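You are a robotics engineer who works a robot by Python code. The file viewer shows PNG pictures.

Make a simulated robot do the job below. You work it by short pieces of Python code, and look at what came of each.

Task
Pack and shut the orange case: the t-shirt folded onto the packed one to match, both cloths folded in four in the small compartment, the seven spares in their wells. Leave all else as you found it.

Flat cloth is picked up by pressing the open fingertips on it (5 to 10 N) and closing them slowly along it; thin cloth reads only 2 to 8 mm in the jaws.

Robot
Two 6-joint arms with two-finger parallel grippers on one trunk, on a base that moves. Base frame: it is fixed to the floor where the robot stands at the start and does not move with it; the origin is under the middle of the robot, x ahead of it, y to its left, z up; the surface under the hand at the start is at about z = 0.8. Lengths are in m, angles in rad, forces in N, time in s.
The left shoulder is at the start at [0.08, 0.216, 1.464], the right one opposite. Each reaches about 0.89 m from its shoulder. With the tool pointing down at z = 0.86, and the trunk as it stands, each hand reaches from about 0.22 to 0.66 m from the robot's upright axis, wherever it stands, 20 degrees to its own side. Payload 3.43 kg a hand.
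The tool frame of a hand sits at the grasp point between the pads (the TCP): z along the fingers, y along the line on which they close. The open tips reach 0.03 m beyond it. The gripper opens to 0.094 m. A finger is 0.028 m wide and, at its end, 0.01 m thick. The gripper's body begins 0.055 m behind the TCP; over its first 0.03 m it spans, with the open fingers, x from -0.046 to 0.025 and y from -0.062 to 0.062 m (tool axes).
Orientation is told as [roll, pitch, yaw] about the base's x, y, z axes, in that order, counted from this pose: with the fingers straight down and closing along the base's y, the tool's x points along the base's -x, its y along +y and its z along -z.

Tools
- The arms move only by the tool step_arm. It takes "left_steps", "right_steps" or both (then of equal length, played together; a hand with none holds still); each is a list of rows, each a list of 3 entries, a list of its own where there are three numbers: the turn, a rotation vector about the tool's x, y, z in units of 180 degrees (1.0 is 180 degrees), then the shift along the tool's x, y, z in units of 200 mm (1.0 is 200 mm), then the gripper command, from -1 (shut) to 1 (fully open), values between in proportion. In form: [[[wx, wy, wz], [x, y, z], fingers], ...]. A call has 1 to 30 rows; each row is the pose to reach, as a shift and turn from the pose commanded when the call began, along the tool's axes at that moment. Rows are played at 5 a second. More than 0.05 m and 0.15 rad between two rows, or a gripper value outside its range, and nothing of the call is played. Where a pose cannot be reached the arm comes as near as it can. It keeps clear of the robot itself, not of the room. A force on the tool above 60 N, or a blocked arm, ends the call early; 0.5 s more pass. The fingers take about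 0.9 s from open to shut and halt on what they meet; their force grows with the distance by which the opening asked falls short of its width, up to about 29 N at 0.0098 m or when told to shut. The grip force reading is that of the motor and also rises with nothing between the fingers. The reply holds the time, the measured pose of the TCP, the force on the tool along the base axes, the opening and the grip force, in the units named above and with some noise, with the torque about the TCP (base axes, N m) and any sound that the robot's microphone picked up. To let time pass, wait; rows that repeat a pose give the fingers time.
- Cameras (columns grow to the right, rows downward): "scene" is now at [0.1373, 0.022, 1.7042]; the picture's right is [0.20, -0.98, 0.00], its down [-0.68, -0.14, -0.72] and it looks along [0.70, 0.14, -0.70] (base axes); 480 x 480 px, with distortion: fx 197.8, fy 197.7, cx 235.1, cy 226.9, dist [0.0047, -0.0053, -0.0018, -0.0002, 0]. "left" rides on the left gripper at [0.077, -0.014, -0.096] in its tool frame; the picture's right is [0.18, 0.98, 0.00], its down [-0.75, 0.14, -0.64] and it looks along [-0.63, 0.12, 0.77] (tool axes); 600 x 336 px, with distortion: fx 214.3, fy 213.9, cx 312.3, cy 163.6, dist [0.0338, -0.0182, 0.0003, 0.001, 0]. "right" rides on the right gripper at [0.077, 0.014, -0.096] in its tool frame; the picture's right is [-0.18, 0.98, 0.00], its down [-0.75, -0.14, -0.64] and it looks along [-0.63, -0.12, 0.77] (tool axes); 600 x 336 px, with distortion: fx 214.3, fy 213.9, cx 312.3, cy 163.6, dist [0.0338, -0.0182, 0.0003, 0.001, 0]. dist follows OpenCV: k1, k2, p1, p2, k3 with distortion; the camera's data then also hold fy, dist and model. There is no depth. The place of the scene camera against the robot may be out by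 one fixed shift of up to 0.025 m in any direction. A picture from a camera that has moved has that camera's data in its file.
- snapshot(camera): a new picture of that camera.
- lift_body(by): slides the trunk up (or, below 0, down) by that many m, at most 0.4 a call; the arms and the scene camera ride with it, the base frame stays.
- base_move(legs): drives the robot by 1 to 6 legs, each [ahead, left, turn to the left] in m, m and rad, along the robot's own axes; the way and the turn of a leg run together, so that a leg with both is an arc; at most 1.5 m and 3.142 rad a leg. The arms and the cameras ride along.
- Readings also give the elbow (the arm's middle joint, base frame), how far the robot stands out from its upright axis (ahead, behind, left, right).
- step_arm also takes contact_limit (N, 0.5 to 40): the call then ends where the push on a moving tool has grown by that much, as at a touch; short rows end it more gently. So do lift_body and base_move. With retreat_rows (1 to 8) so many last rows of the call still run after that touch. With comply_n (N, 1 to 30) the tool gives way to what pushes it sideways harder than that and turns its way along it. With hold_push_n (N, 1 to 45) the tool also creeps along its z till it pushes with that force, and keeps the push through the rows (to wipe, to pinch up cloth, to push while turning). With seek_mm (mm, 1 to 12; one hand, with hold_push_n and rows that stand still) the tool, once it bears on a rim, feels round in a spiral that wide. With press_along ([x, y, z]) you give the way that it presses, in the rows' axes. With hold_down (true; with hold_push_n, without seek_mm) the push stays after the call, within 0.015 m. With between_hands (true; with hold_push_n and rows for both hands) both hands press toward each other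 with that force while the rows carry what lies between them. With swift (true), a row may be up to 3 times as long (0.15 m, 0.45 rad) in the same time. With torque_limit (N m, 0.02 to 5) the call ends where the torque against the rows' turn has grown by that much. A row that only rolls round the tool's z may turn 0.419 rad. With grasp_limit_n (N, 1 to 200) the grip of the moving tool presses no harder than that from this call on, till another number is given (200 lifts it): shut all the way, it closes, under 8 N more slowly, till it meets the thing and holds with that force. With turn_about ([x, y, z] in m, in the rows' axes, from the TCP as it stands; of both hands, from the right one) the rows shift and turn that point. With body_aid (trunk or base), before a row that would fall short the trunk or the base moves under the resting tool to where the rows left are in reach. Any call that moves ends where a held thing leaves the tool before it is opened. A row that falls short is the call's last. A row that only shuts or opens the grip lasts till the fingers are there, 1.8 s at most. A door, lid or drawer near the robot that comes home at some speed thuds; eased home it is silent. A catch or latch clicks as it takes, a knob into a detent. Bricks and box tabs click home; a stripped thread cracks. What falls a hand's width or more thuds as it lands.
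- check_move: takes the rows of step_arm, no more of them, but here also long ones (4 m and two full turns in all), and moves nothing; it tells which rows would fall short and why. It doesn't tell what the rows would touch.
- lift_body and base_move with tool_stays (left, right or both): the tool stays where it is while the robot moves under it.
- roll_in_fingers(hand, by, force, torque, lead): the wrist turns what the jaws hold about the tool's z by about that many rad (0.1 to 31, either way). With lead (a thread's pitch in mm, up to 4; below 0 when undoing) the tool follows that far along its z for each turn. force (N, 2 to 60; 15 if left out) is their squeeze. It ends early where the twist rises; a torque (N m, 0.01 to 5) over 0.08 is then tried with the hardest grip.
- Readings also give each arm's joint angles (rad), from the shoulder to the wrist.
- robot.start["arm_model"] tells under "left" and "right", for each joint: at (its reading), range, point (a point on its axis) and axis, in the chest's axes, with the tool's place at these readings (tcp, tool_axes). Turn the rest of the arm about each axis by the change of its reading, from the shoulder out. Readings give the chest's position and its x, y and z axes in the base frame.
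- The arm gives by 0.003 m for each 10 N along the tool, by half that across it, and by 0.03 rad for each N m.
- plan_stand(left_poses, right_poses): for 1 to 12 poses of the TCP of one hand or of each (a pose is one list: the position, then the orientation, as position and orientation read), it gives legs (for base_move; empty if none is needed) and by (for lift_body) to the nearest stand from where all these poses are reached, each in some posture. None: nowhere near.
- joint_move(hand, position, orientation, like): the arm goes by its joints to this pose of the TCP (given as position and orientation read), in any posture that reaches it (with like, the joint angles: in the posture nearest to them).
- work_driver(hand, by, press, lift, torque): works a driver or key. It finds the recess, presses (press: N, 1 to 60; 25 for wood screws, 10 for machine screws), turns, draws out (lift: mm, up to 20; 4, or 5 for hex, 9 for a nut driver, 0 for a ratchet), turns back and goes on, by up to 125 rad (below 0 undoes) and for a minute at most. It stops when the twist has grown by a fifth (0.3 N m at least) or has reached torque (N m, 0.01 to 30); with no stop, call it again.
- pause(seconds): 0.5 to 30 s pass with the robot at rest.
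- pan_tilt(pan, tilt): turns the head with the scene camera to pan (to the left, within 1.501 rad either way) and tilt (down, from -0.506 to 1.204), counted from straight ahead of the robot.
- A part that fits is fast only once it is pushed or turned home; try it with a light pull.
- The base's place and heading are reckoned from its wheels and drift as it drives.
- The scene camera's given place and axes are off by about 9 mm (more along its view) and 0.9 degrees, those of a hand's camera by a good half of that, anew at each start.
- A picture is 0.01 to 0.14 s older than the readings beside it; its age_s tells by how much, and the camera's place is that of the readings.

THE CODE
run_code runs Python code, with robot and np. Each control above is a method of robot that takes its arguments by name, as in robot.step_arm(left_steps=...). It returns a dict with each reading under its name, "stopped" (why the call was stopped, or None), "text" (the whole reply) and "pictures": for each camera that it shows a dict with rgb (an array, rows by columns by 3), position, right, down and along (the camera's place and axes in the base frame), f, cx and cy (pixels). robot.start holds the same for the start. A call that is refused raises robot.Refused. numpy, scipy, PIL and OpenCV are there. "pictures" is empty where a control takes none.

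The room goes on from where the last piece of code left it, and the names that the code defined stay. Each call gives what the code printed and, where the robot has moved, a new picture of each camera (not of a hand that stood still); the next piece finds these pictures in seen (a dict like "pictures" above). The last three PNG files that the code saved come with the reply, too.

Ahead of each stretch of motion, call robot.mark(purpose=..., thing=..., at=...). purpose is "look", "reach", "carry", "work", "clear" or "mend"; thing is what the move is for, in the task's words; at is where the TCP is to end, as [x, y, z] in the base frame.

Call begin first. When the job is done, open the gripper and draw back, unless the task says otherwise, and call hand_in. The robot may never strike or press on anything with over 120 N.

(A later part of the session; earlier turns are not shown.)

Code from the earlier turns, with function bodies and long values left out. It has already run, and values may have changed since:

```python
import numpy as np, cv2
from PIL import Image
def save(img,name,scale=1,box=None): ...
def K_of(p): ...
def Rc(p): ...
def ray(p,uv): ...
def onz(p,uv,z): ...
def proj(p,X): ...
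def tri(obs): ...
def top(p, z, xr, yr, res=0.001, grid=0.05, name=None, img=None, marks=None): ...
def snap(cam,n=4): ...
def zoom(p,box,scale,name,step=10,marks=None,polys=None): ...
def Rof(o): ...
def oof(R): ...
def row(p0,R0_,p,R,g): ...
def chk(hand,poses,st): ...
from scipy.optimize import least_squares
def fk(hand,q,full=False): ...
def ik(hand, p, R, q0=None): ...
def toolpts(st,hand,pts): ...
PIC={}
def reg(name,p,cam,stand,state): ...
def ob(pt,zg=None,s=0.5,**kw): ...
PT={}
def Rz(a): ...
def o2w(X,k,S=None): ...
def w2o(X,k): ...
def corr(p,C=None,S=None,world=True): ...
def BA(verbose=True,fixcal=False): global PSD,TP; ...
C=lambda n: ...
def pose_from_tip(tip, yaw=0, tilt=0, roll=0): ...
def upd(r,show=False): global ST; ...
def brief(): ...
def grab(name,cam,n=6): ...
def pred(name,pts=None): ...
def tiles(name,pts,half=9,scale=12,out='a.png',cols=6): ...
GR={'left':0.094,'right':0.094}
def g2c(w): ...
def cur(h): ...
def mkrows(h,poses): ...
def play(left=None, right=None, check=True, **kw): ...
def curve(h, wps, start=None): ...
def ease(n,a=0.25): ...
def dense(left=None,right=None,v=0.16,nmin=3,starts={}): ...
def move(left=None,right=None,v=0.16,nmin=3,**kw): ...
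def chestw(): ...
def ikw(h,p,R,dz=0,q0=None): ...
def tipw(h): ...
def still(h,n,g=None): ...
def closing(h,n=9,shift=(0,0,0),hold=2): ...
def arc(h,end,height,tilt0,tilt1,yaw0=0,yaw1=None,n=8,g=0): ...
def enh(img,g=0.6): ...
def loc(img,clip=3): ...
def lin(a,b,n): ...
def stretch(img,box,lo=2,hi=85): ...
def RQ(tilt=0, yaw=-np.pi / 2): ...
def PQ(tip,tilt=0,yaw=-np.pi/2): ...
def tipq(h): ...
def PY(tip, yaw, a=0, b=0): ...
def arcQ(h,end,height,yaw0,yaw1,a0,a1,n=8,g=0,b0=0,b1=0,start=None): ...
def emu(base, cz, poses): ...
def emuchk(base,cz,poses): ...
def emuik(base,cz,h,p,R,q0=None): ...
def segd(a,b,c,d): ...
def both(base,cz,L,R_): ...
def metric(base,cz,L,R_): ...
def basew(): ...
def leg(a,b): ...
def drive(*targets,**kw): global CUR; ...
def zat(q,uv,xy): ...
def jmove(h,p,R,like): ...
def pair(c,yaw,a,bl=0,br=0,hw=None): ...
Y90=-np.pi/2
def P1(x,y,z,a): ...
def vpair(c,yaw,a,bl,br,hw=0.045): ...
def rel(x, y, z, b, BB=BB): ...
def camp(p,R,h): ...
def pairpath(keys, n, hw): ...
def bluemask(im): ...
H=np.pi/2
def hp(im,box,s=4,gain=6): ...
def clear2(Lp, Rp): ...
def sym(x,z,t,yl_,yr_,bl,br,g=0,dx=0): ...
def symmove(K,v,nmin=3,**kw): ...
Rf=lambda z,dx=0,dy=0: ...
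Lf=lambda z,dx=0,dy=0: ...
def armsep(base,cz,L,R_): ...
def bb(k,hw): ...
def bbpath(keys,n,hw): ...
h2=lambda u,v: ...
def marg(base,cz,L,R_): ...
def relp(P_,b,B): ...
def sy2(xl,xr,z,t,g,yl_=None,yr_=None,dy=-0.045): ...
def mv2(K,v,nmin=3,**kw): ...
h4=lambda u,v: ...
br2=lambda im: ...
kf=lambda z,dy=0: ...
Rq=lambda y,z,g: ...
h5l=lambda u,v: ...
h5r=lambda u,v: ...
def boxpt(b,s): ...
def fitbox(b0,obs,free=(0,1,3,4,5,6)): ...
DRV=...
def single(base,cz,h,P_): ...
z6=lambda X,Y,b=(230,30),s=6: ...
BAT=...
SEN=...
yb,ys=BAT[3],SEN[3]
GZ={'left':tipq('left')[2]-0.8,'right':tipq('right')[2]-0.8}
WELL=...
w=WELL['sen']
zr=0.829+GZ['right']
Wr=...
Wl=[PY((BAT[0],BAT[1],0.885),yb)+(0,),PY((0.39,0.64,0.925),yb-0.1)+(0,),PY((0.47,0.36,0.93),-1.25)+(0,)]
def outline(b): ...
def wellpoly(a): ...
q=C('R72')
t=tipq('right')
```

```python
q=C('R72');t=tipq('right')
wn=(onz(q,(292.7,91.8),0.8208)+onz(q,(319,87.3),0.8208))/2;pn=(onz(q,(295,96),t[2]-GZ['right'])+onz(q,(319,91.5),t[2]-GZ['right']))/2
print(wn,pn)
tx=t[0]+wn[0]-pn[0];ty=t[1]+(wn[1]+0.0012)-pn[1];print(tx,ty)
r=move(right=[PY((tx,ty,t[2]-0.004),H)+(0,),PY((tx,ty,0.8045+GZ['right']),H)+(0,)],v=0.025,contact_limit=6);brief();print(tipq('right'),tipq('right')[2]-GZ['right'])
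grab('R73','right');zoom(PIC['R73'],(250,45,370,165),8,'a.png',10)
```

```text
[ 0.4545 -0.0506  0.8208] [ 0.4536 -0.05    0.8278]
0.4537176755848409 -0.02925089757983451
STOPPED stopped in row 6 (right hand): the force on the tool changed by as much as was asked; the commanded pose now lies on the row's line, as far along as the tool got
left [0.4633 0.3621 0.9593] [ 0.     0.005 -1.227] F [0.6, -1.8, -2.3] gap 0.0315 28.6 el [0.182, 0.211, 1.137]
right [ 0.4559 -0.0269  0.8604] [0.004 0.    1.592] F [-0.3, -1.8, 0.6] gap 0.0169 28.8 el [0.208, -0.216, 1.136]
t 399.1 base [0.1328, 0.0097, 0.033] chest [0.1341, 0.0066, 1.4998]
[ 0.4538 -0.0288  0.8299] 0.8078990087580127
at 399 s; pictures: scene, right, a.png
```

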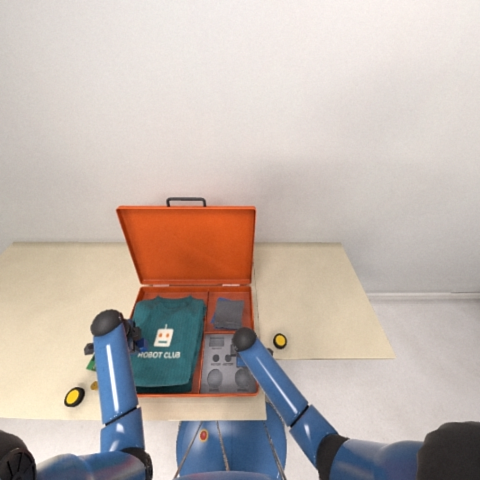

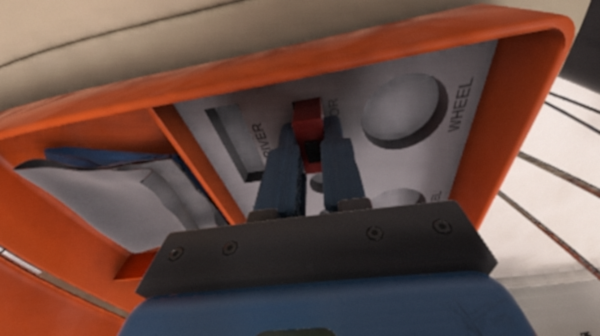

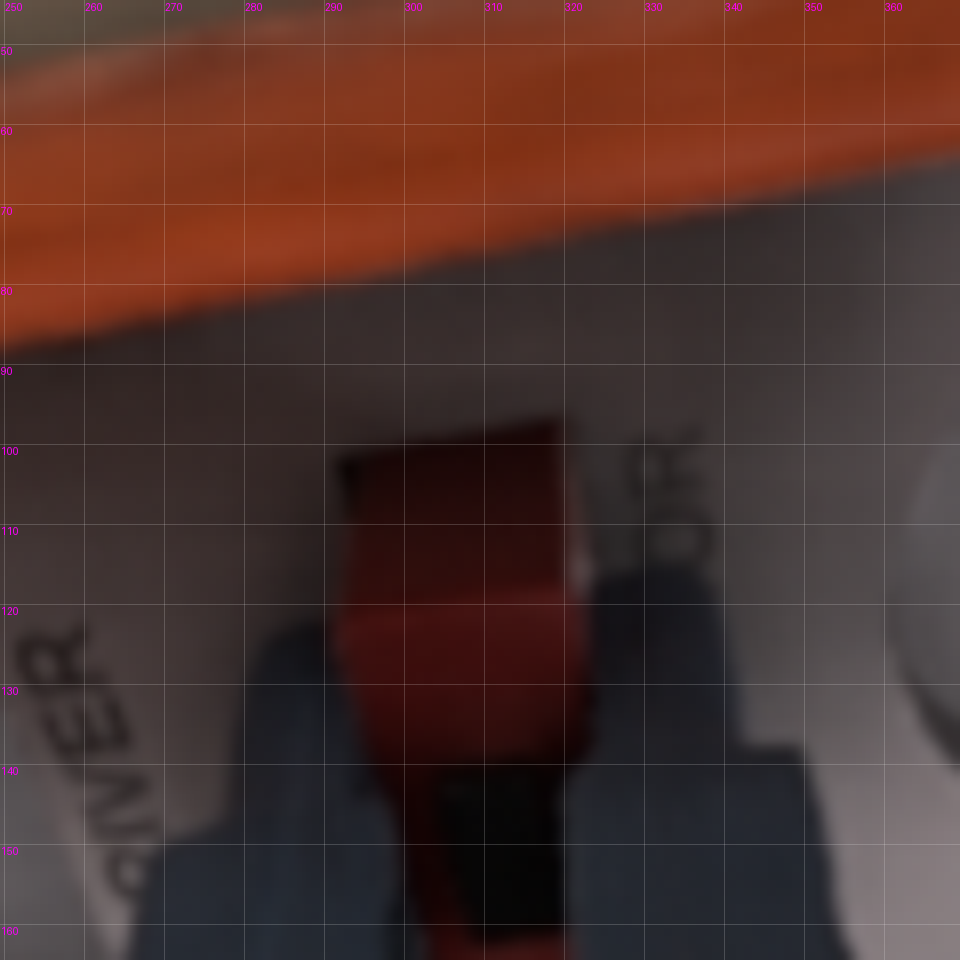

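```python
t=tipq('right')
r=move(right=[PY((t[0]+0.0003,t[1],t[2]-0.006),H)+(0,)],v=0.02,nmin=3,contact_limit=7);brief();t=tipq('right');print(t,t[2]-GZ['right'])
robot.mark(purpose='clear',thing='sensor',at=[0.4538,-0.029,0.93])
r=play(right=still('right',1,0.03),check=False)
# wheel 2 from earlier views
print(tri([(C('L66'),h2(453,246)),(C('L67'),(165.5,194.5)),(C('S69'),(280.3,341.3))]))
w=WELL['bat'];zl=0.829+GZ['left']
Wr=[PY((t[0],t[1],0.875),H)+(0.032,),PY((0.47,-0.08,0.905),1.3)+(0.05,),PY((0.515,-0.18,0.885),0.85)+(0.074,),PY((0.52,-0.19,0.865),0.8)+(0.076,)]
Wl=[PY((0.49,0.25,0.93),-1.45)+(0,),PY((0.508,0.11,0.915),Y90)+(0,),PY((w[0]+0.0008,w[1]+0.002,0.89),Y90+0.005)+(0,),PY((w[0]+0.0008,w[1],zl),Y90+0.005)+(0,)]
D=dense(Wl,Wr,0.15);print(min(clear2(a,c) for a,c in zip(D['left'],D['right'])),np.round(np.min([marg(basew(),1.5,a,c) for a,c in zip(D['left'],D['right'])],0),3))
robot.mark(purpose='carry',thing='battery to its well; right hand on to a wheel',at=[0.511,0.076,0.872])
r=play(**D);brief();print(tipq('left'))
grab('L74','left');grab('R74','right')
q=C('L74');t=tipq('left')
zoom(PIC['L74'],(270,55,360,145),11,'a.png',5,polys=[proj(q,wellpoly('bat2')),proj(q,outline((t[0],t[1],t[2]-GZ['left'],Y90,0.0591,0.0318,0.0536)))])
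zoom(np.clip(PIC['L74']['rgb']*1.6,0,255).astype(np.uint8),(270,55,360,145),11,'b.png',5)
zoom(PIC['R74'],(220,20,400,170),6,'c.png',10)
```

```text
STOPPED stopped in row 3 (right hand): the force on the tool changed by as much as was asked; the commanded pose now lies on the row's line, as far along as the tool got
left [0.4637 0.3623 0.9591] [ 0.     0.005 -1.227] F [0.8, -1.9, -1.5] gap 0.0315 29.1 el [0.182, 0.212, 1.137]
right [ 0.4564 -0.0269  0.8603] [-0.004  0.     1.592] F [0.5, -0.1, -0.1] gap 0.0169 29.3 el [0.207, -0.217, 1.136]
t 400.2 base [0.1329, 0.0098, 0.033] chest [0.1346, 0.0068, 1.4997]
[ 0.4545 -0.0288  0.8298] 0.8077990087580126
(array([ 0.5138, -0.1929,  0.8227]), [array([-0.4,  0.3]), array([-1.3, -1.1]), array([ 0.2, -0.8])])
0.1367694110252524 [-0.     0.258  1.618 -1.773 -0.609 -1.689]
left [0.5102 0.0791 0.8965] [ 0.002 -0.003 -1.546] F [-0.1, -2.3, -1.3] gap 0.0315 28.9 el [0.223, 0.217, 1.136]
right [ 0.5257 -0.187   0.8954] [0.002 0.007 0.822] F [-0.3, -1.8, -0.6] gap 0.077 0.0 el [0.21, -0.207, 1.136]
t 404.0 base [0.1328, 0.0097, 0.033] chest [0.134, 0.0063, 1.4998]
[0.5105 0.0759 0.866 ]
at 404 s; pictures: scene, right, left, a.png, b.png, c.png
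```

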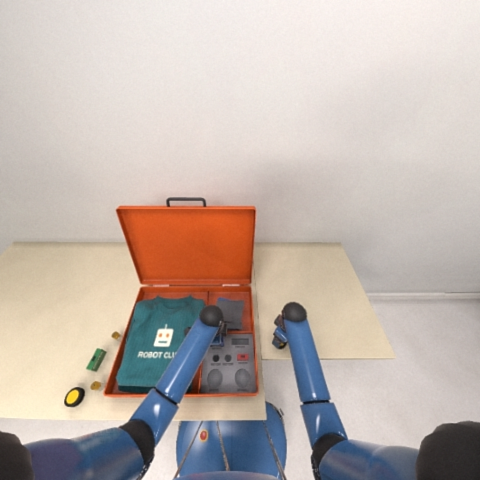

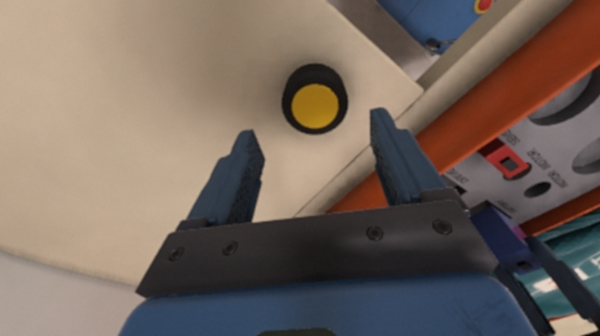

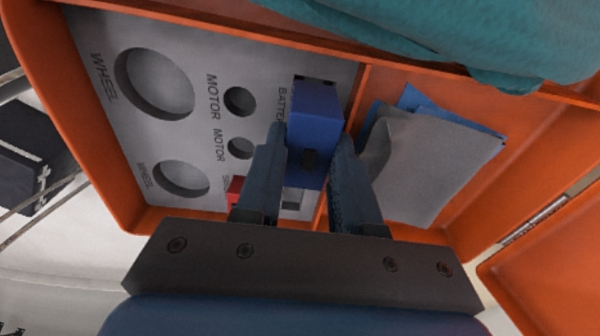

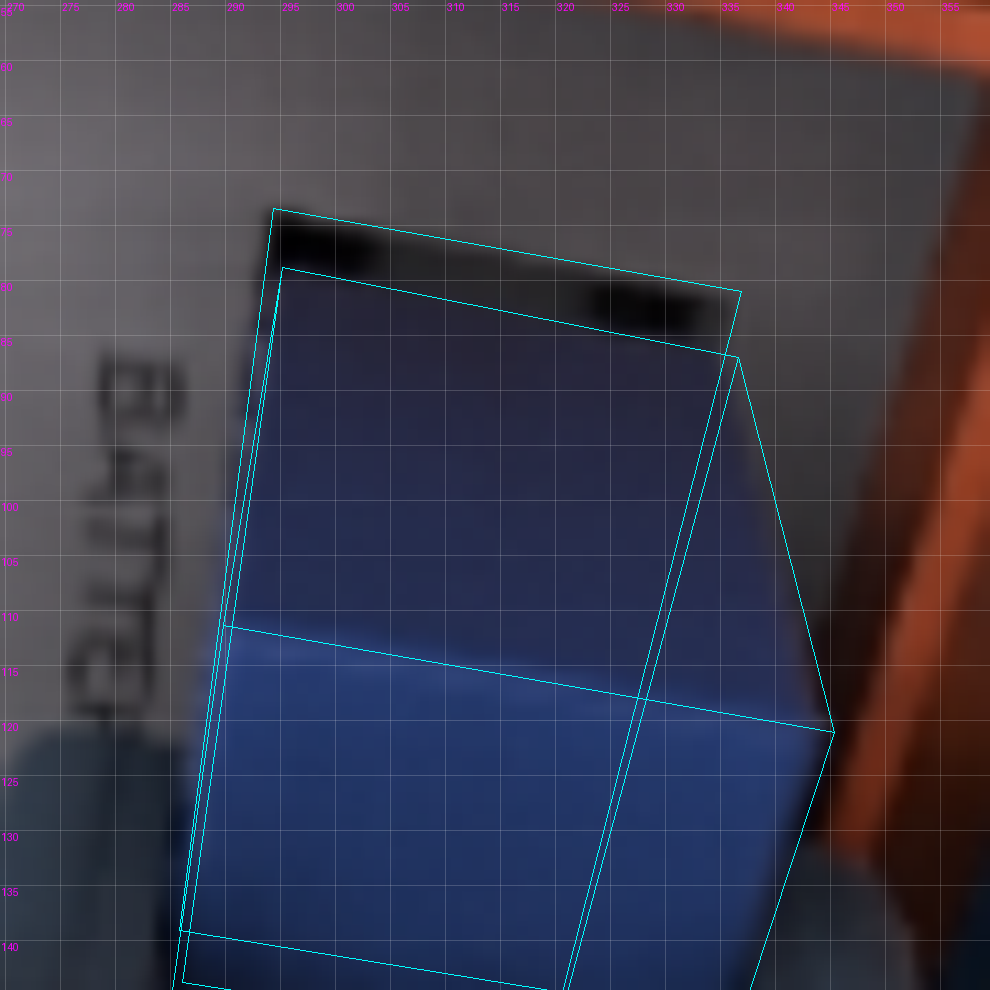

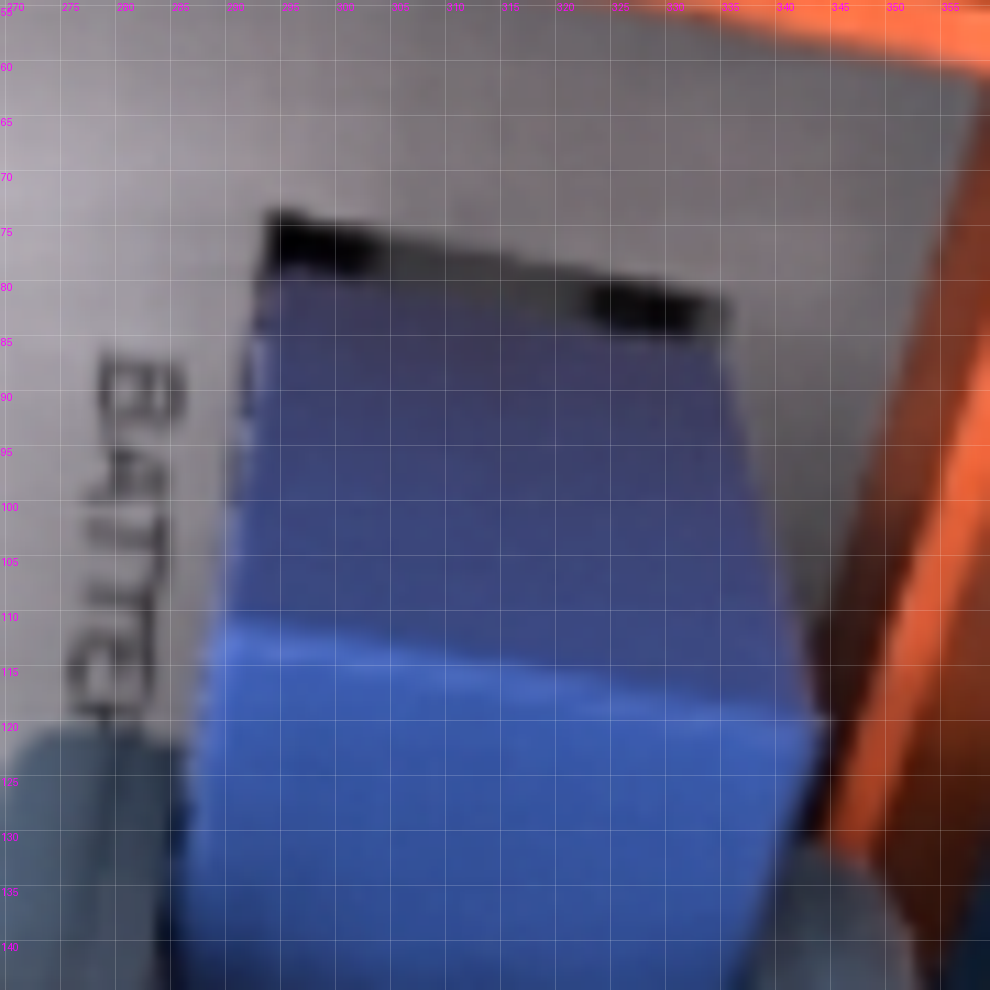

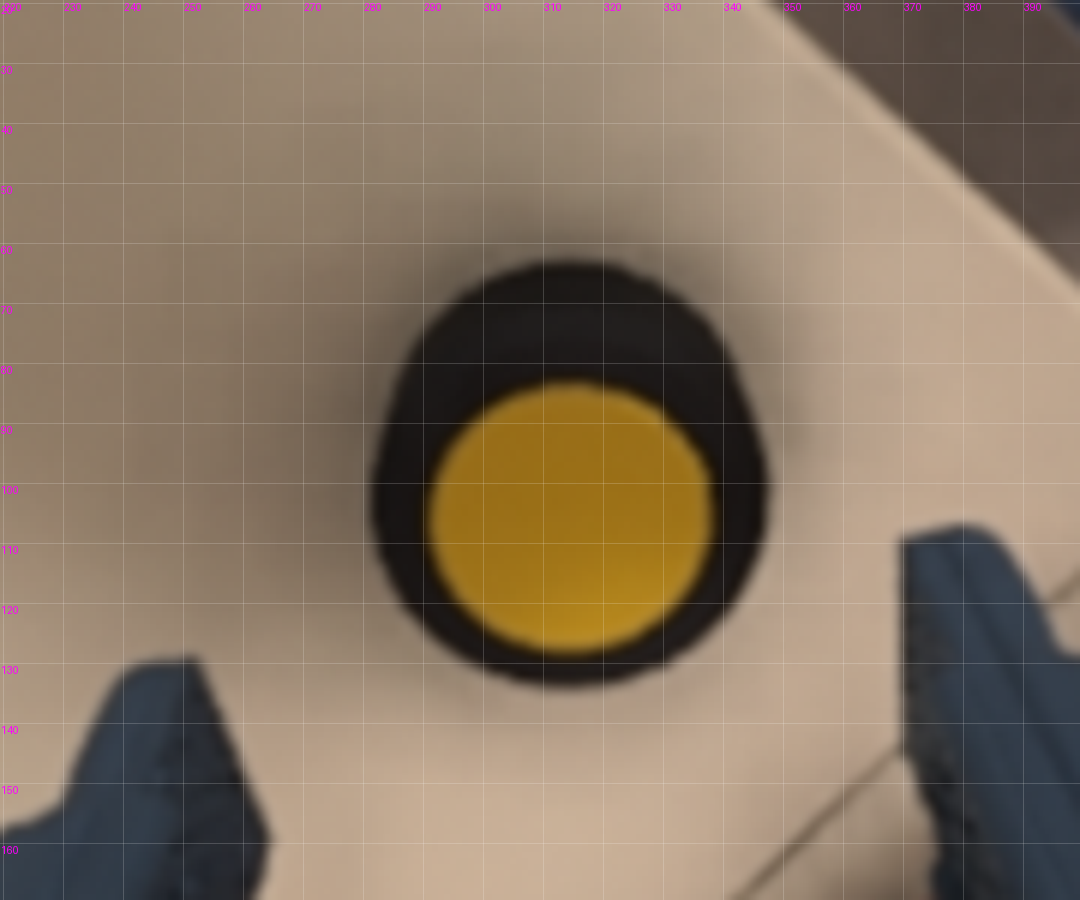

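```python
q=C('L74');t=tipq('left')
wn=(onz(q,(293.7,73.3),0.8208)+onz(q,(336.3,81.5),0.8208))/2;pn=(onz(q,(294,78.8),t[2]-GZ['left'])+onz(q,(334.8,86.3),t[2]-GZ['left']))/2
tx=t[0]+wn[0]-pn[0];ty=t[1]+(wn[1]-0.0012)-pn[1];print(wn,pn,tx,ty)
r=move(left=[PY((tx,ty,t[2]-0.004),Y90+0.004)+(0,),PY((tx,ty,0.8045+GZ['left']),Y90+0.004)+(0,)],v=0.025,contact_limit=7);brief();print(tipq('left'),tipq('left')[2]-GZ['left'])
grab('L75','left');zoom(np.clip(PIC['L75']['rgb']*1.5,0,255).astype(np.uint8),(250,45,380,165),8,'a.png',10)
from skimage import measure as _m if False else None
```

```text
Traceback (most recent call last):
  File "code160", line 6
    from skimage import measure as _m if False else None
                                      ^^
SyntaxError: invalid syntax
at 404 s; pictures: none, as the robot has not moved
```

```python
q=C('L74');t=tipq('left')
wn=(onz(q,(293.7,73.3),0.8208)+onz(q,(336.3,81.5),0.8208))/2;pn=(onz(q,(294,78.8),t[2]-GZ['left'])+onz(q,(334.8,86.3),t[2]-GZ['left']))/2
tx=t[0]+wn[0]-pn[0];ty=t[1]+(wn[1]-0.0012)-pn[1];print(wn,pn,tx,ty)
r=move(left=[PY((tx,ty,t[2]-0.004),Y90+0.004)+(0,),PY((tx,ty,0.8045+GZ['left']),Y90+0.004)+(0,)],v=0.025,contact_limit=7);brief();print(tipq('left'),tipq('left')[2]-GZ['left'])
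grab('L75','left');zoom(np.clip(PIC['L75']['rgb']*1.5,0,255).astype(np.uint8),(250,45,380,165),8,'a.png',10)
def contour(name,box,fn,thr,up=6):
    im=PIC[name]['rgb'].astype(np.float32)[box[1]:box[3],box[0]:box[2]]
    f=cv2.resize(fn(im).astype(np.float32),None,fx=up,fy=up,interpolation=cv2.INTER_CUBIC)
    cs,_=cv2.findContours((f>thr).astype(np.uint8),cv2.RETR_EXTERNAL,cv2.CHAIN_APPROX_NONE)
    c=max(cs,key=cv2.contourArea)[:,0,:].astype(float)
    return (c+0.5)/up-0.5+[box[0],box[1]]
def circfit(P_):
    A=np.c_[2*P_[:,:2],np.ones(len(P_))];s=np.linalg.lstsq(A,(P_[:,:2]**2).sum(1),rcond=None)[0]
    r_=np.sqrt(s[2]+s[0]**2+s[1]**2);return s[:2],r_,np.std(np.linalg.norm(P_[:,:2]-s[:2],axis=1))
yel=lambda im:im[...,0]-im[...,2]
c=contour('R74',(288,80,342,131),yel,60)
for z in(0.822,0.824,0.826): print(z,circfit(onz(C('R74'),c,z)))
c=contour('R74',(270,55,355,140),lambda im:-im[...,2],-62)
from scipy.spatial import ConvexHull
def cylfit(name,c,x0,free=(0,1,2,4)):
    q=C(name);x0=np.array(x0,float);free=list(free);th=np.linspace(0,2*np.pi,120,endpoint=False)
    def sil(x):
        P_=np.vstack([np.c_[x[0]+x[2]*np.cos(th),x[1]+x[2]*np.sin(th),np.full(120,z)] for z in(x[3],x[4])]);return proj(q,P_)
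    def f(v):
        x=x0.copy();x[free]=v;E=ConvexHull(sil(x)).equations
        return (c@E[:,:2].T+E[:,2]).max(1)
    s=least_squares(f,x0[free],x_scale=0.001,diff_step=1e-4,loss='soft_l1');x=x0.copy();x[free]=s.x;print(np.round(x,4),'rms',np.std(s.fun));return x
W2=cylfit('R74',c[::5],(0.514,-0.193,0.027,0.8,0.823))
```

```text
[0.5097 0.1067 0.8208] [0.5093 0.1055 0.8291] 0.5109192063020399 0.07589470695490018
STOPPED stopped in row 4 (left hand): the force on the tool changed by as much as was asked; the commanded pose now lies on the row's line, as far along as the tool got
left [0.5114 0.079  0.8881] [ 0.     0.005 -1.546] F [0.7, -0.6, -2.2] gap 0.0315 28.9 el [0.226, 0.215, 1.136]
right [ 0.5257 -0.1869  0.8955] [0.002 0.005 0.822] F [0.1, -1.8, -0.9] gap 0.077 0.1 el [0.209, -0.207, 1.136]
t 405.3 base [0.1328, 0.0097, 0.033] chest [0.1341, 0.0064, 1.4998]
[0.5117 0.076  0.8576] 0.8207003202492261
0.822 (array([ 0.5183, -0.1889]), np.float64(0.02018815437109886), np.float64(0.00010796048583693853))
0.824 (array([ 0.5175, -0.1895]), np.float64(0.01995495827814168), np.float64(0.00010671341970960953))
0.826 (array([ 0.5168, -0.19  ]), np.float64(0.019721762185206444), np.float64(0.00010546635358228287))
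[ 0.5171 -0.1903  0.0283  0.8     0.8213] rms 0.11806427845173383
at 405 s; pictures: scene, left, a.png
```

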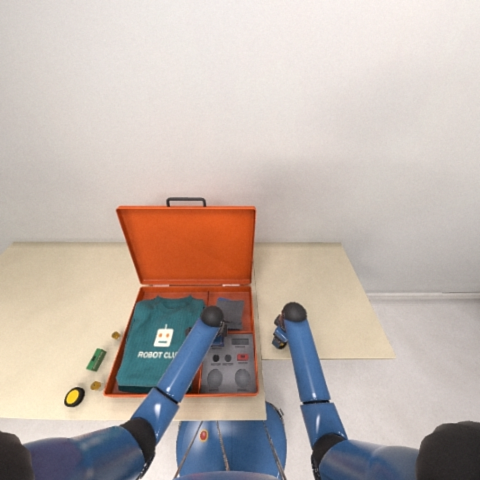

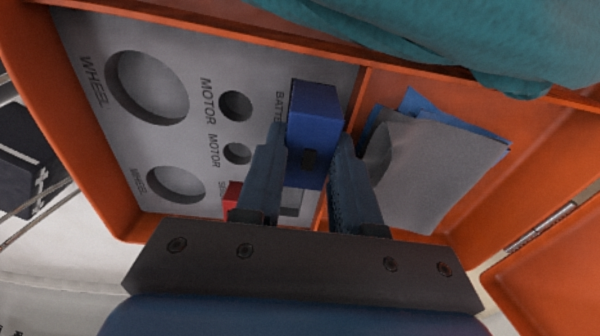

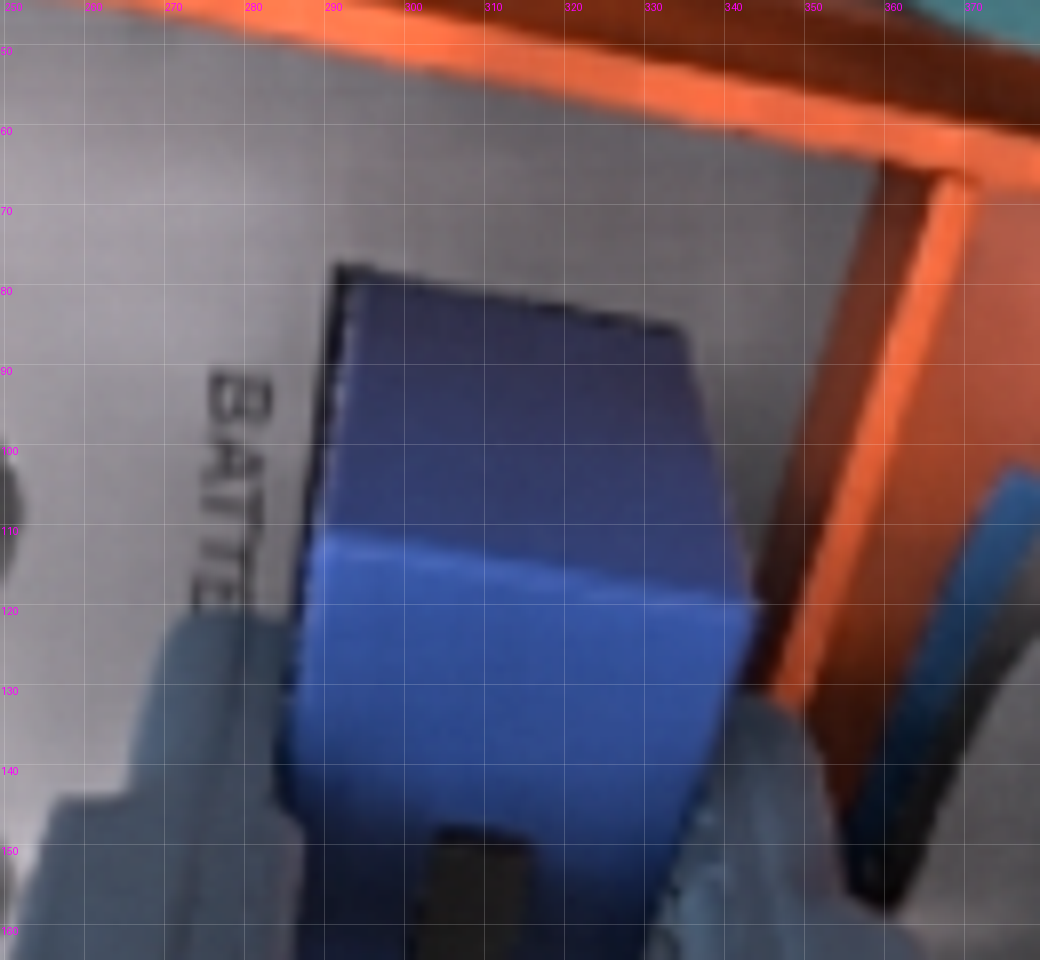

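```python
t=tipq('left')
r=move(left=[PY((t[0]-0.0013,t[1],t[2]+0.0005),Y90+0.004)+(0,),PY((t[0]-0.0013,t[1],0.8045+GZ['left']),Y90+0.004)+(0,)],v=0.02,nmin=5,contact_limit=7);brief();print(tipq('left'),tipq('left')[2]-GZ['left'])
grab('L75','left');zoom(np.clip(PIC['L75']['rgb']*1.5,0,255).astype(np.uint8),(250,45,380,165),8,'a.png',10)
```

```text
STOPPED stopped in row 6 (left hand): the force on the tool changed by as much as was asked; the commanded pose now lies on the row's line, as far along as the tool got
left [0.5108 0.0796 0.8754] [ 0.    -0.002 -1.546] F [-1.1, 1.3, -1.8] gap 0.0315 29.5 el [0.226, 0.215, 1.136]
right [ 0.5261 -0.1869  0.8954] [0.002 0.007 0.822] F [0.1, -2.1, -0.5] gap 0.077 0.0 el [0.21, -0.207, 1.136]
t 407.3 base [0.1329, 0.0097, 0.033] chest [0.1346, 0.0064, 1.4998]
[0.5111 0.0764 0.8449] 0.808
at 407 s; pictures: scene, left, a.png
```

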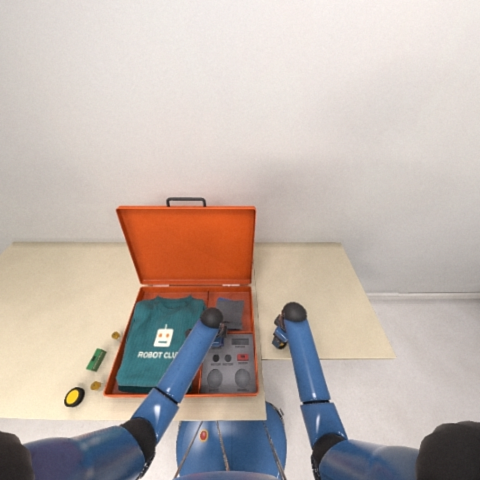

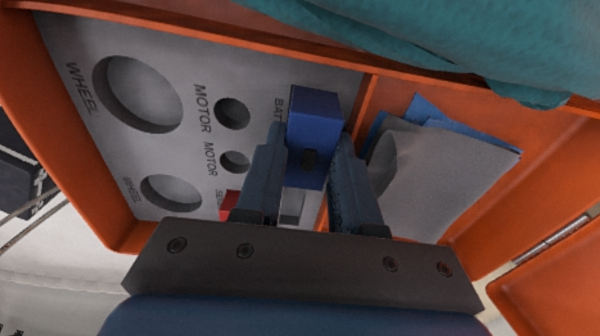

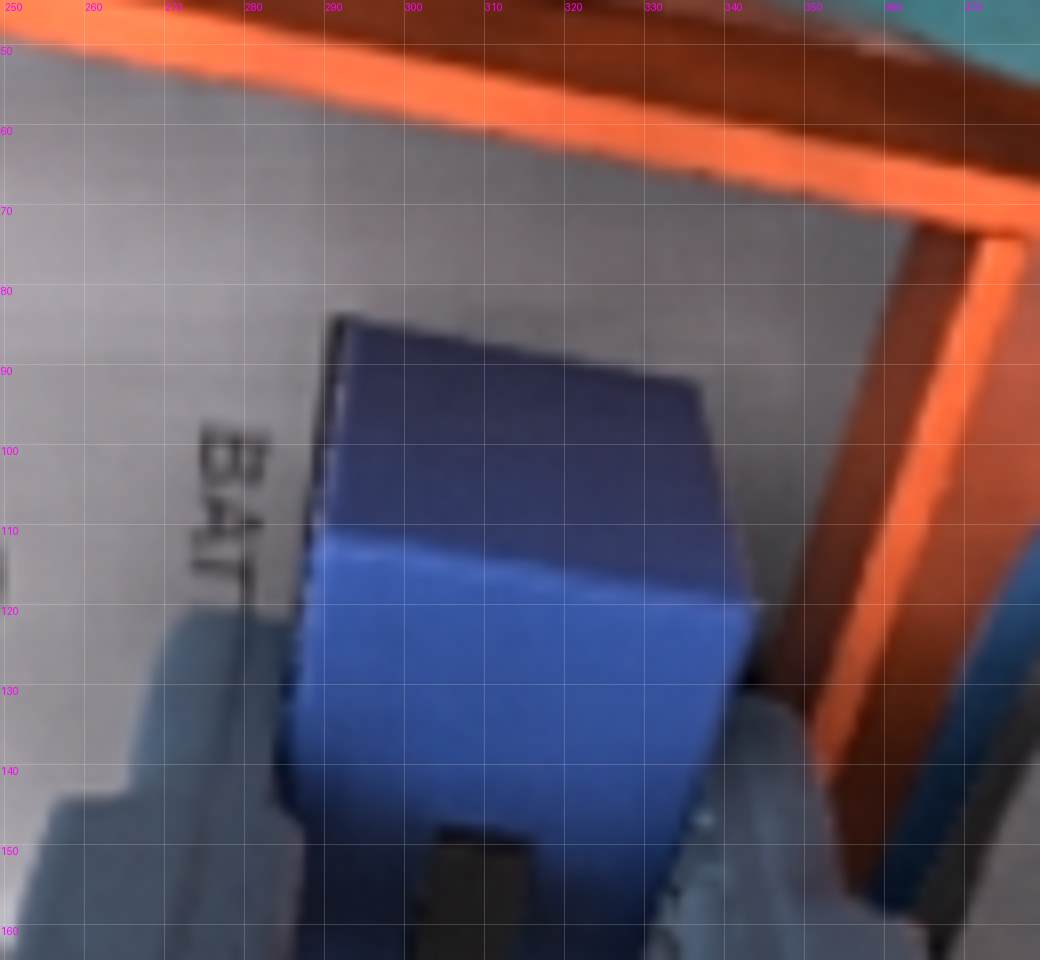

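```python
import inspect
print(WELL, GZ, DRV, W2)
brief()
```

```text
{'bat': array([0.5104, 0.0764, 0.8209]), 'drv': array([ 0.5106, -0.0217,  0.821 ]), 'sen': array([ 0.4526, -0.0301,  0.8208]), 'mL': array([0.4521, 0.0756, 0.8209]), 'mR': array([0.4524, 0.0277, 0.8206])} {'left': np.float64(0.036900060999979556), 'right': np.float64(0.022001235241662087)} [ 0.4445  0.5449  0.8006 -0.1438  0.0713  0.0215  0.0439] [ 0.5171 -0.1903  0.0283  0.8     0.8213]
left [0.5108 0.0796 0.8754] [ 0.    -0.002 -1.546] F [-1.1, 1.3, -1.8] gap 0.0315 29.5 el [0.226, 0.215, 1.136]
right [ 0.5261 -0.1869  0.8954] [0.002 0.007 0.822] F [0.1, -2.1, -0.5] gap 0.077 0.0 el [0.21, -0.207, 1.136]
t 407.3 base [0.1329, 0.0097, 0.033] chest [0.1346, 0.0064, 1.4998]
at 407 s; pictures: none, as the robot has not moved
```

```python
grab('S80','scene');grab('L80','left');grab('R80','right')
zoom(PIC['S80'],(0,0,480,480),2,'a.png',step=0)
zoom(PIC['L80'],(0,0,600,336),2,'b.png',step=0)
zoom(PIC['R80'],(0,0,600,336),2,'c.png',step=0)
print(tipq('left'),tipq('right'),GR)
```

```text
[0.5111 0.0764 0.8449] [ 0.5204 -0.1904  0.8649] {'left': 0.0, 'right': 0.076}
at 407 s; pictures: a.png, b.png, c.png
```

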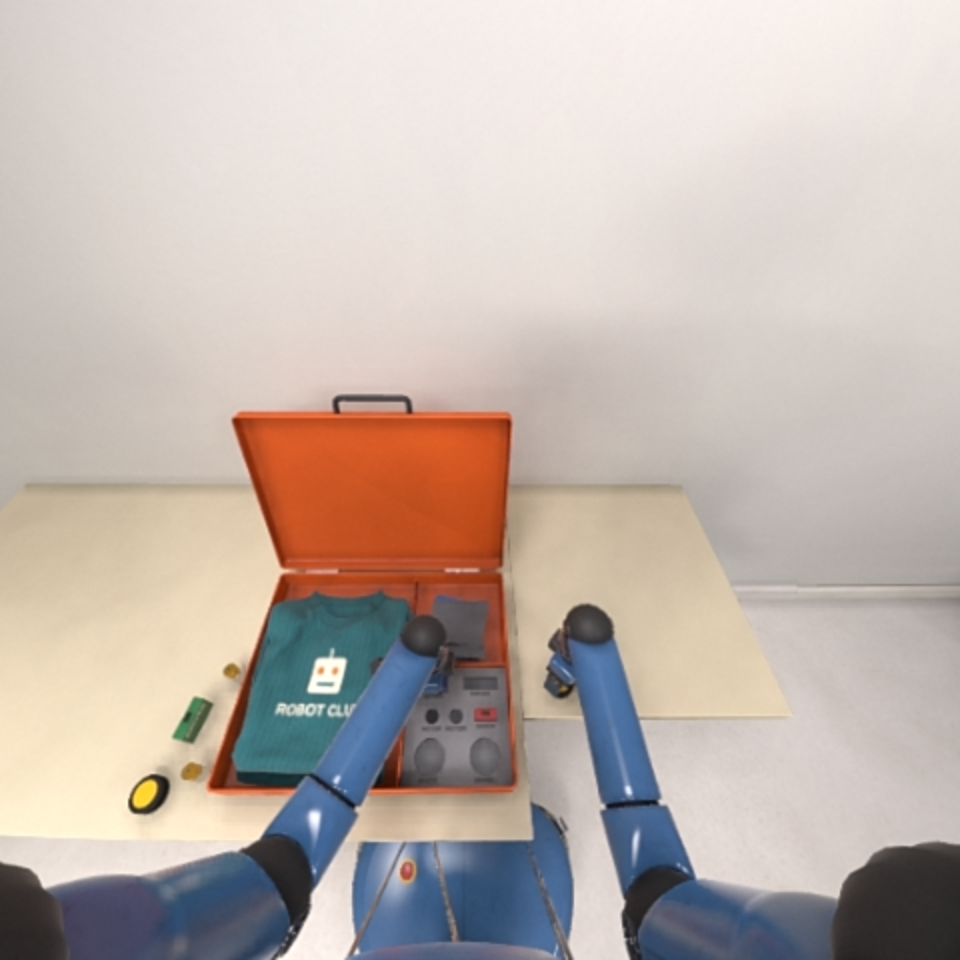

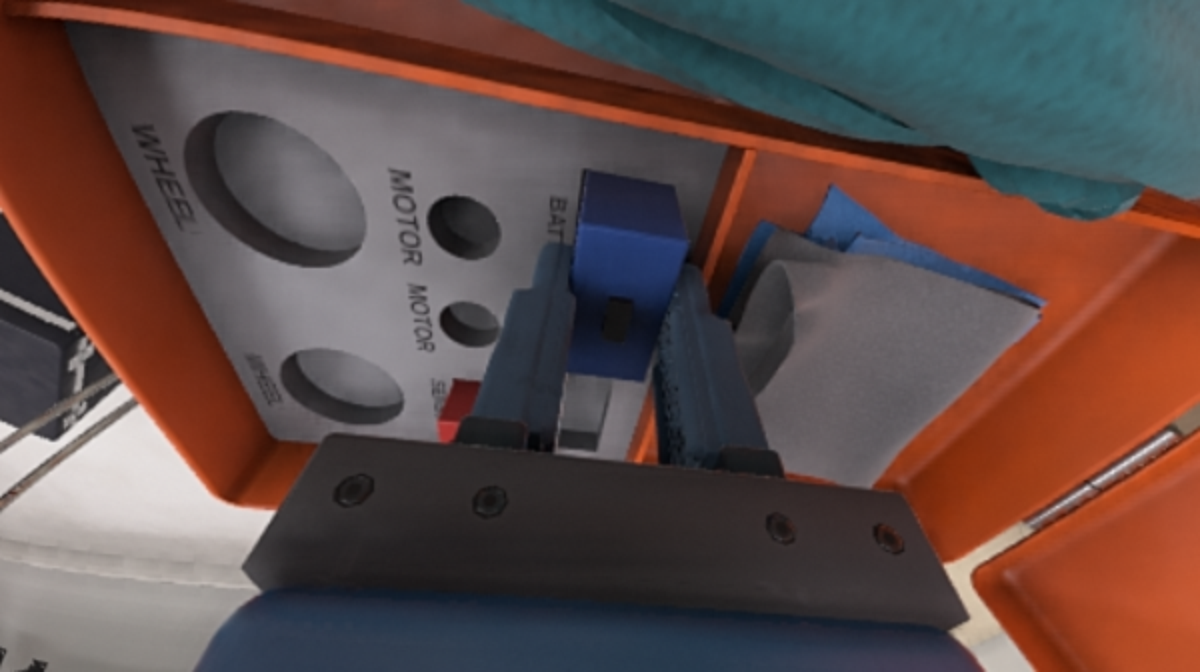

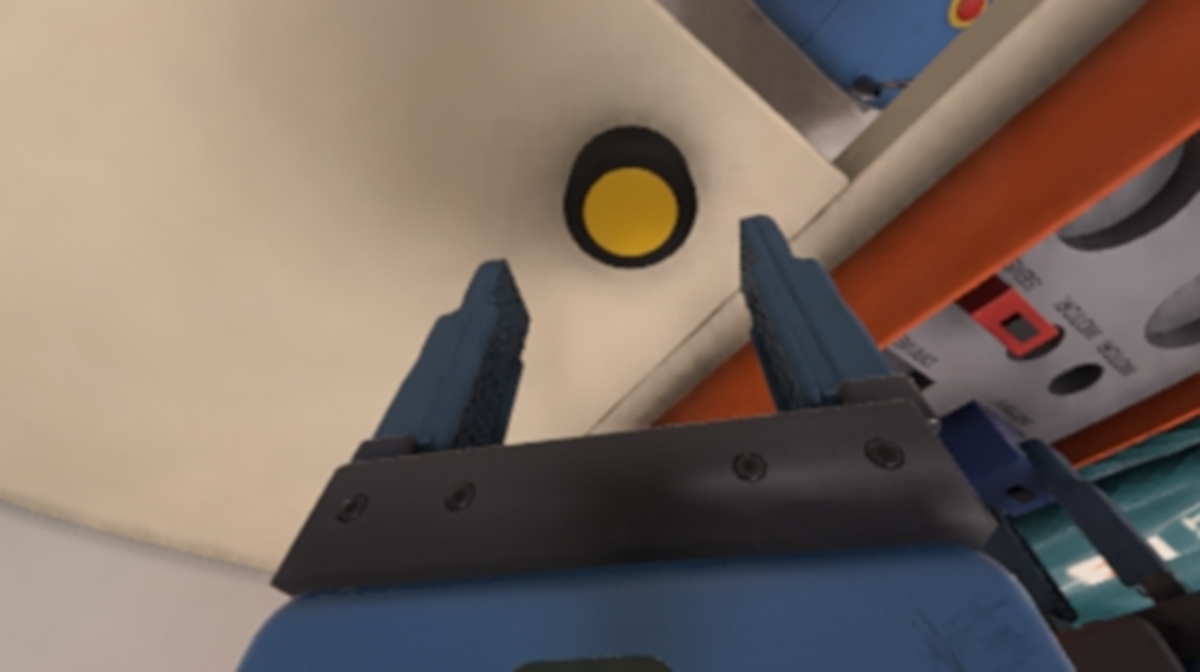

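```python
dark=lambda im:-(im.mean(2))
c=contour('R80',(270,50,360,145),lambda im:-(im[...,2]*0.0+im[...,0]*0+np.minimum(im[...,2],255)),-70)
w=cylfit('R80',c,(0.517,-0.190,0.028,0.8,0.822))
cy=contour('R80',(270,50,360,145),lambda im:im[...,0]-im[...,2],70)
for z in(0.821,0.823,0.825,0.827):print(z,circfit(onz(C('R80'),cy,z)))
th=np.linspace(0,6.3,60)
pl=[proj(C('R80'),np.c_[w[0]+w[2]*np.cos(th),w[1]+w[2]*np.sin(th),np.full(60,z)]) for z in(w[3],w[4])]
zoom(PIC['R80'],(260,45,370,150),8,'a.png',step=0,polys=pl)
print(list(PIC.keys())[-30:])
```

```text
[ 0.5171 -0.1903  0.0286  0.8     0.8209] rms 0.12423593047556798
0.821 (array([ 0.5187, -0.1886]), np.float64(0.020019921275243928), np.float64(9.732843861891465e-05))
0.823 (array([ 0.518 , -0.1892]), np.float64(0.019789996954020235), np.float64(9.621064325512698e-05))
0.825 (array([ 0.5173, -0.1897]), np.float64(0.019560072632815347), np.float64(9.509284789133791e-05))
0.827 (array([ 0.5165, -0.1903]), np.float64(0.0193301483115768), np.float64(9.397505252754927e-05))
['R63', 'R64', 'L65', 'R65', 'L66', 'R66', 'S66', 'L67', 'R67', 'S67', 'L68', 'R68', 'S68', 'L69', 'R69', 'S69', 'L70', 'R70', 'S70', 'L71', 'R71', 'R72', 'L72', 'R73', 'L74', 'R74', 'L75', 'S80', 'L80', 'R80']
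at 407 s; pictures: a.png
```

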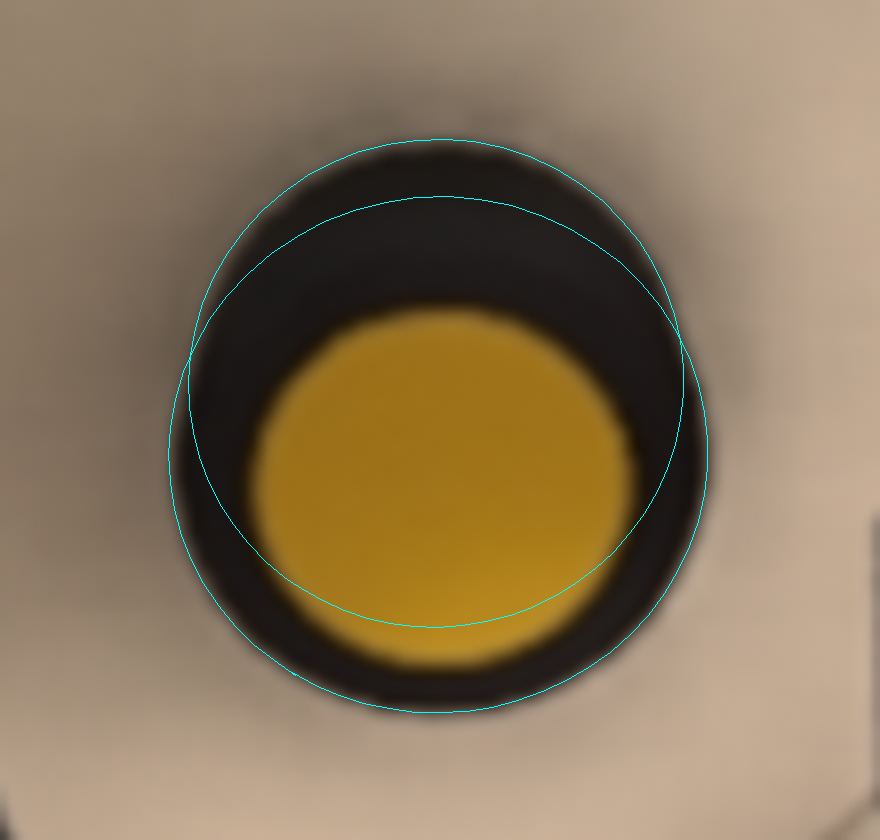

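```python
top(C('L80'),0.8208,(0.34,0.49),(-0.08,0.12),0.0002,0.02,'a.png',img=PIC['L80']['rgb'])
top(C('R73'),0.8208,(0.34,0.49),(-0.08,0.12),0.0002,0.02,'b.png',img=PIC['R73']['rgb'])
top(C('R72'),0.8208,(0.34,0.49),(-0.08,0.12),0.0002,0.02,'c.png',img=PIC['R72']['rgb'])
for n in('R71','R72','R73','L80','L75','L74'):print(n,np.round(C(n)['position'],3))
```

```text
R71 [ 0.645 -0.208  0.952]
R72 [ 0.439 -0.108  0.98 ]
R73 [ 0.441 -0.107  0.96 ]
L80 [0.497 0.16  0.971]
L75 [0.497 0.16  0.971]
L74 [0.496 0.16  0.992]
at 407 s; pictures: a.png, b.png, c.png
```

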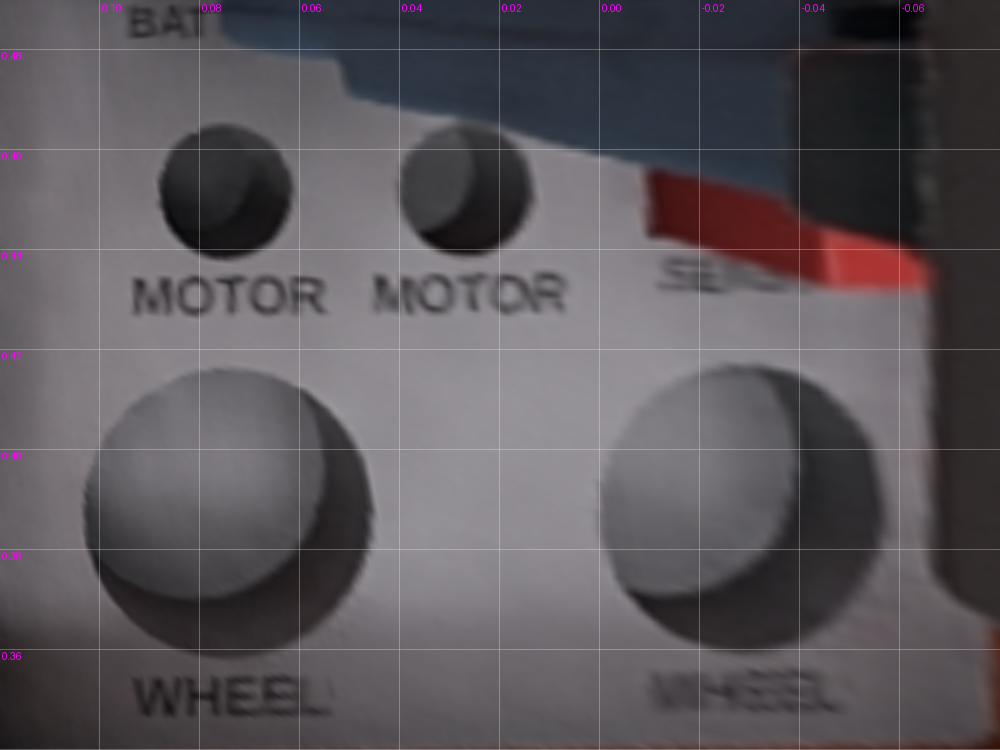

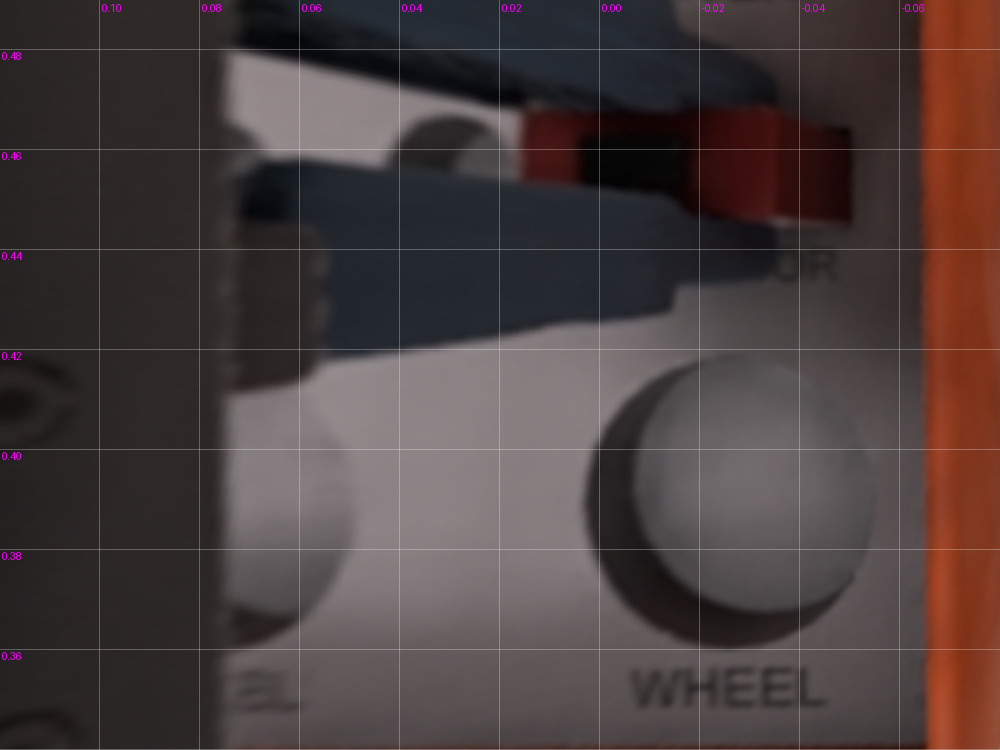

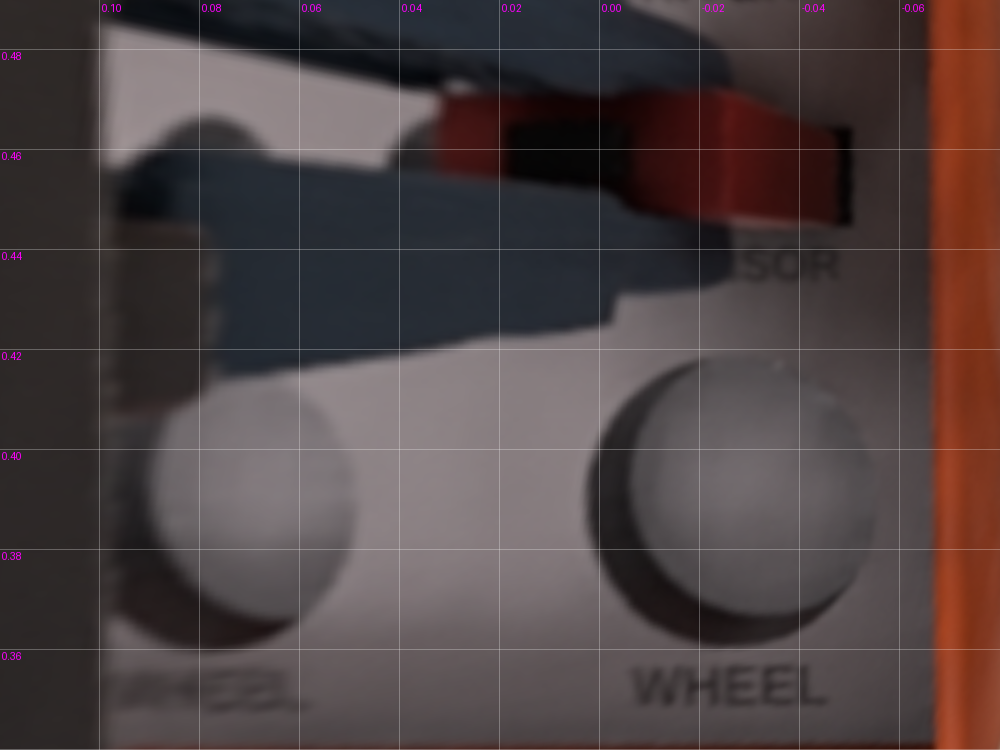

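```python
WELL['wR']=np.array([0.3895,-0.0264,0.8208]);WELL['wL']=np.array([0.3876,0.0743,0.8208])
t=tipq('left')
L0=[(*PY(t,Y90),0.043)]*3
yd=-0.1438
Lw=[(*PY(t+[0,0,0.03],Y90),0.043),(*PY([0.505,0.13,0.915],-1.45),0.046),(*PY([0.47,0.38,0.92],-0.65),0.05),(*PY([0.4445,0.5449,0.882],yd),0.05)]
GR['left']=0.043
Ld=L0+dense(left=Lw,v=0.2)['left']
GR['left']=0.0
Rd=dense(right=[(*PY([0.5171,-0.1903,0.835],0.8),0.076),(*PY([0.5171,-0.1903,0.8132],0.8),0.074)],v=0.06,nmin=6)['right']
pR,RR,_=Rd[-1]
Rd=Rd+[(pR,RR,0.074)]+[(pR,RR,g) for g in(0.068,0.062,0.057,0.052,0.045,0.03,0.0,0.0)]
n=max(len(Ld),len(Rd));print(len(Ld),len(Rd))
Ld+= [Ld[-1]]*(n-len(Ld));Rd+=[Rd[-1]]*(n-len(Rd))
print(min(clear2(a,b) for a,b in zip(Ld,Rd)))
robot.mark(purpose='reach',thing='spare wheel and driver board',at=[0.4445,0.5449,0.9125])
r=play(left=Ld,right=Rd);brief()
grab('L81','left');grab('R81','right')
print(tipq('left'),tipq('right'))
zoom(PIC['L81'],(150,0,450,250),4,'a.png',step=0,polys=[proj(C('L81'),l) for l in outline(DRV)] if isinstance(outline(DRV),list) else [proj(C('L81'),outline(DRV))])
```

```text
18 15
0.14105934116997323
left [0.4307 0.5459 0.9134] [-0.002 -0.002 -0.12 ] F [0.1, 1.9, -0.2] gap 0.0496 0.1 el [0.248, 0.285, 1.143]
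right [ 0.5226 -0.1866  0.844 ] [0.002 0.004 0.822] F [0.4, -0.6, -0.6] gap 0.0545 28.6 el [0.216, -0.207, 1.136]
t 411.4 base [0.1328, 0.0097, 0.033] chest [0.1338, 0.0065, 1.4998]
[0.4412 0.5444 0.8829] [ 0.5169 -0.1899  0.8135]
at 411 s; pictures: scene, right, left, a.png
```

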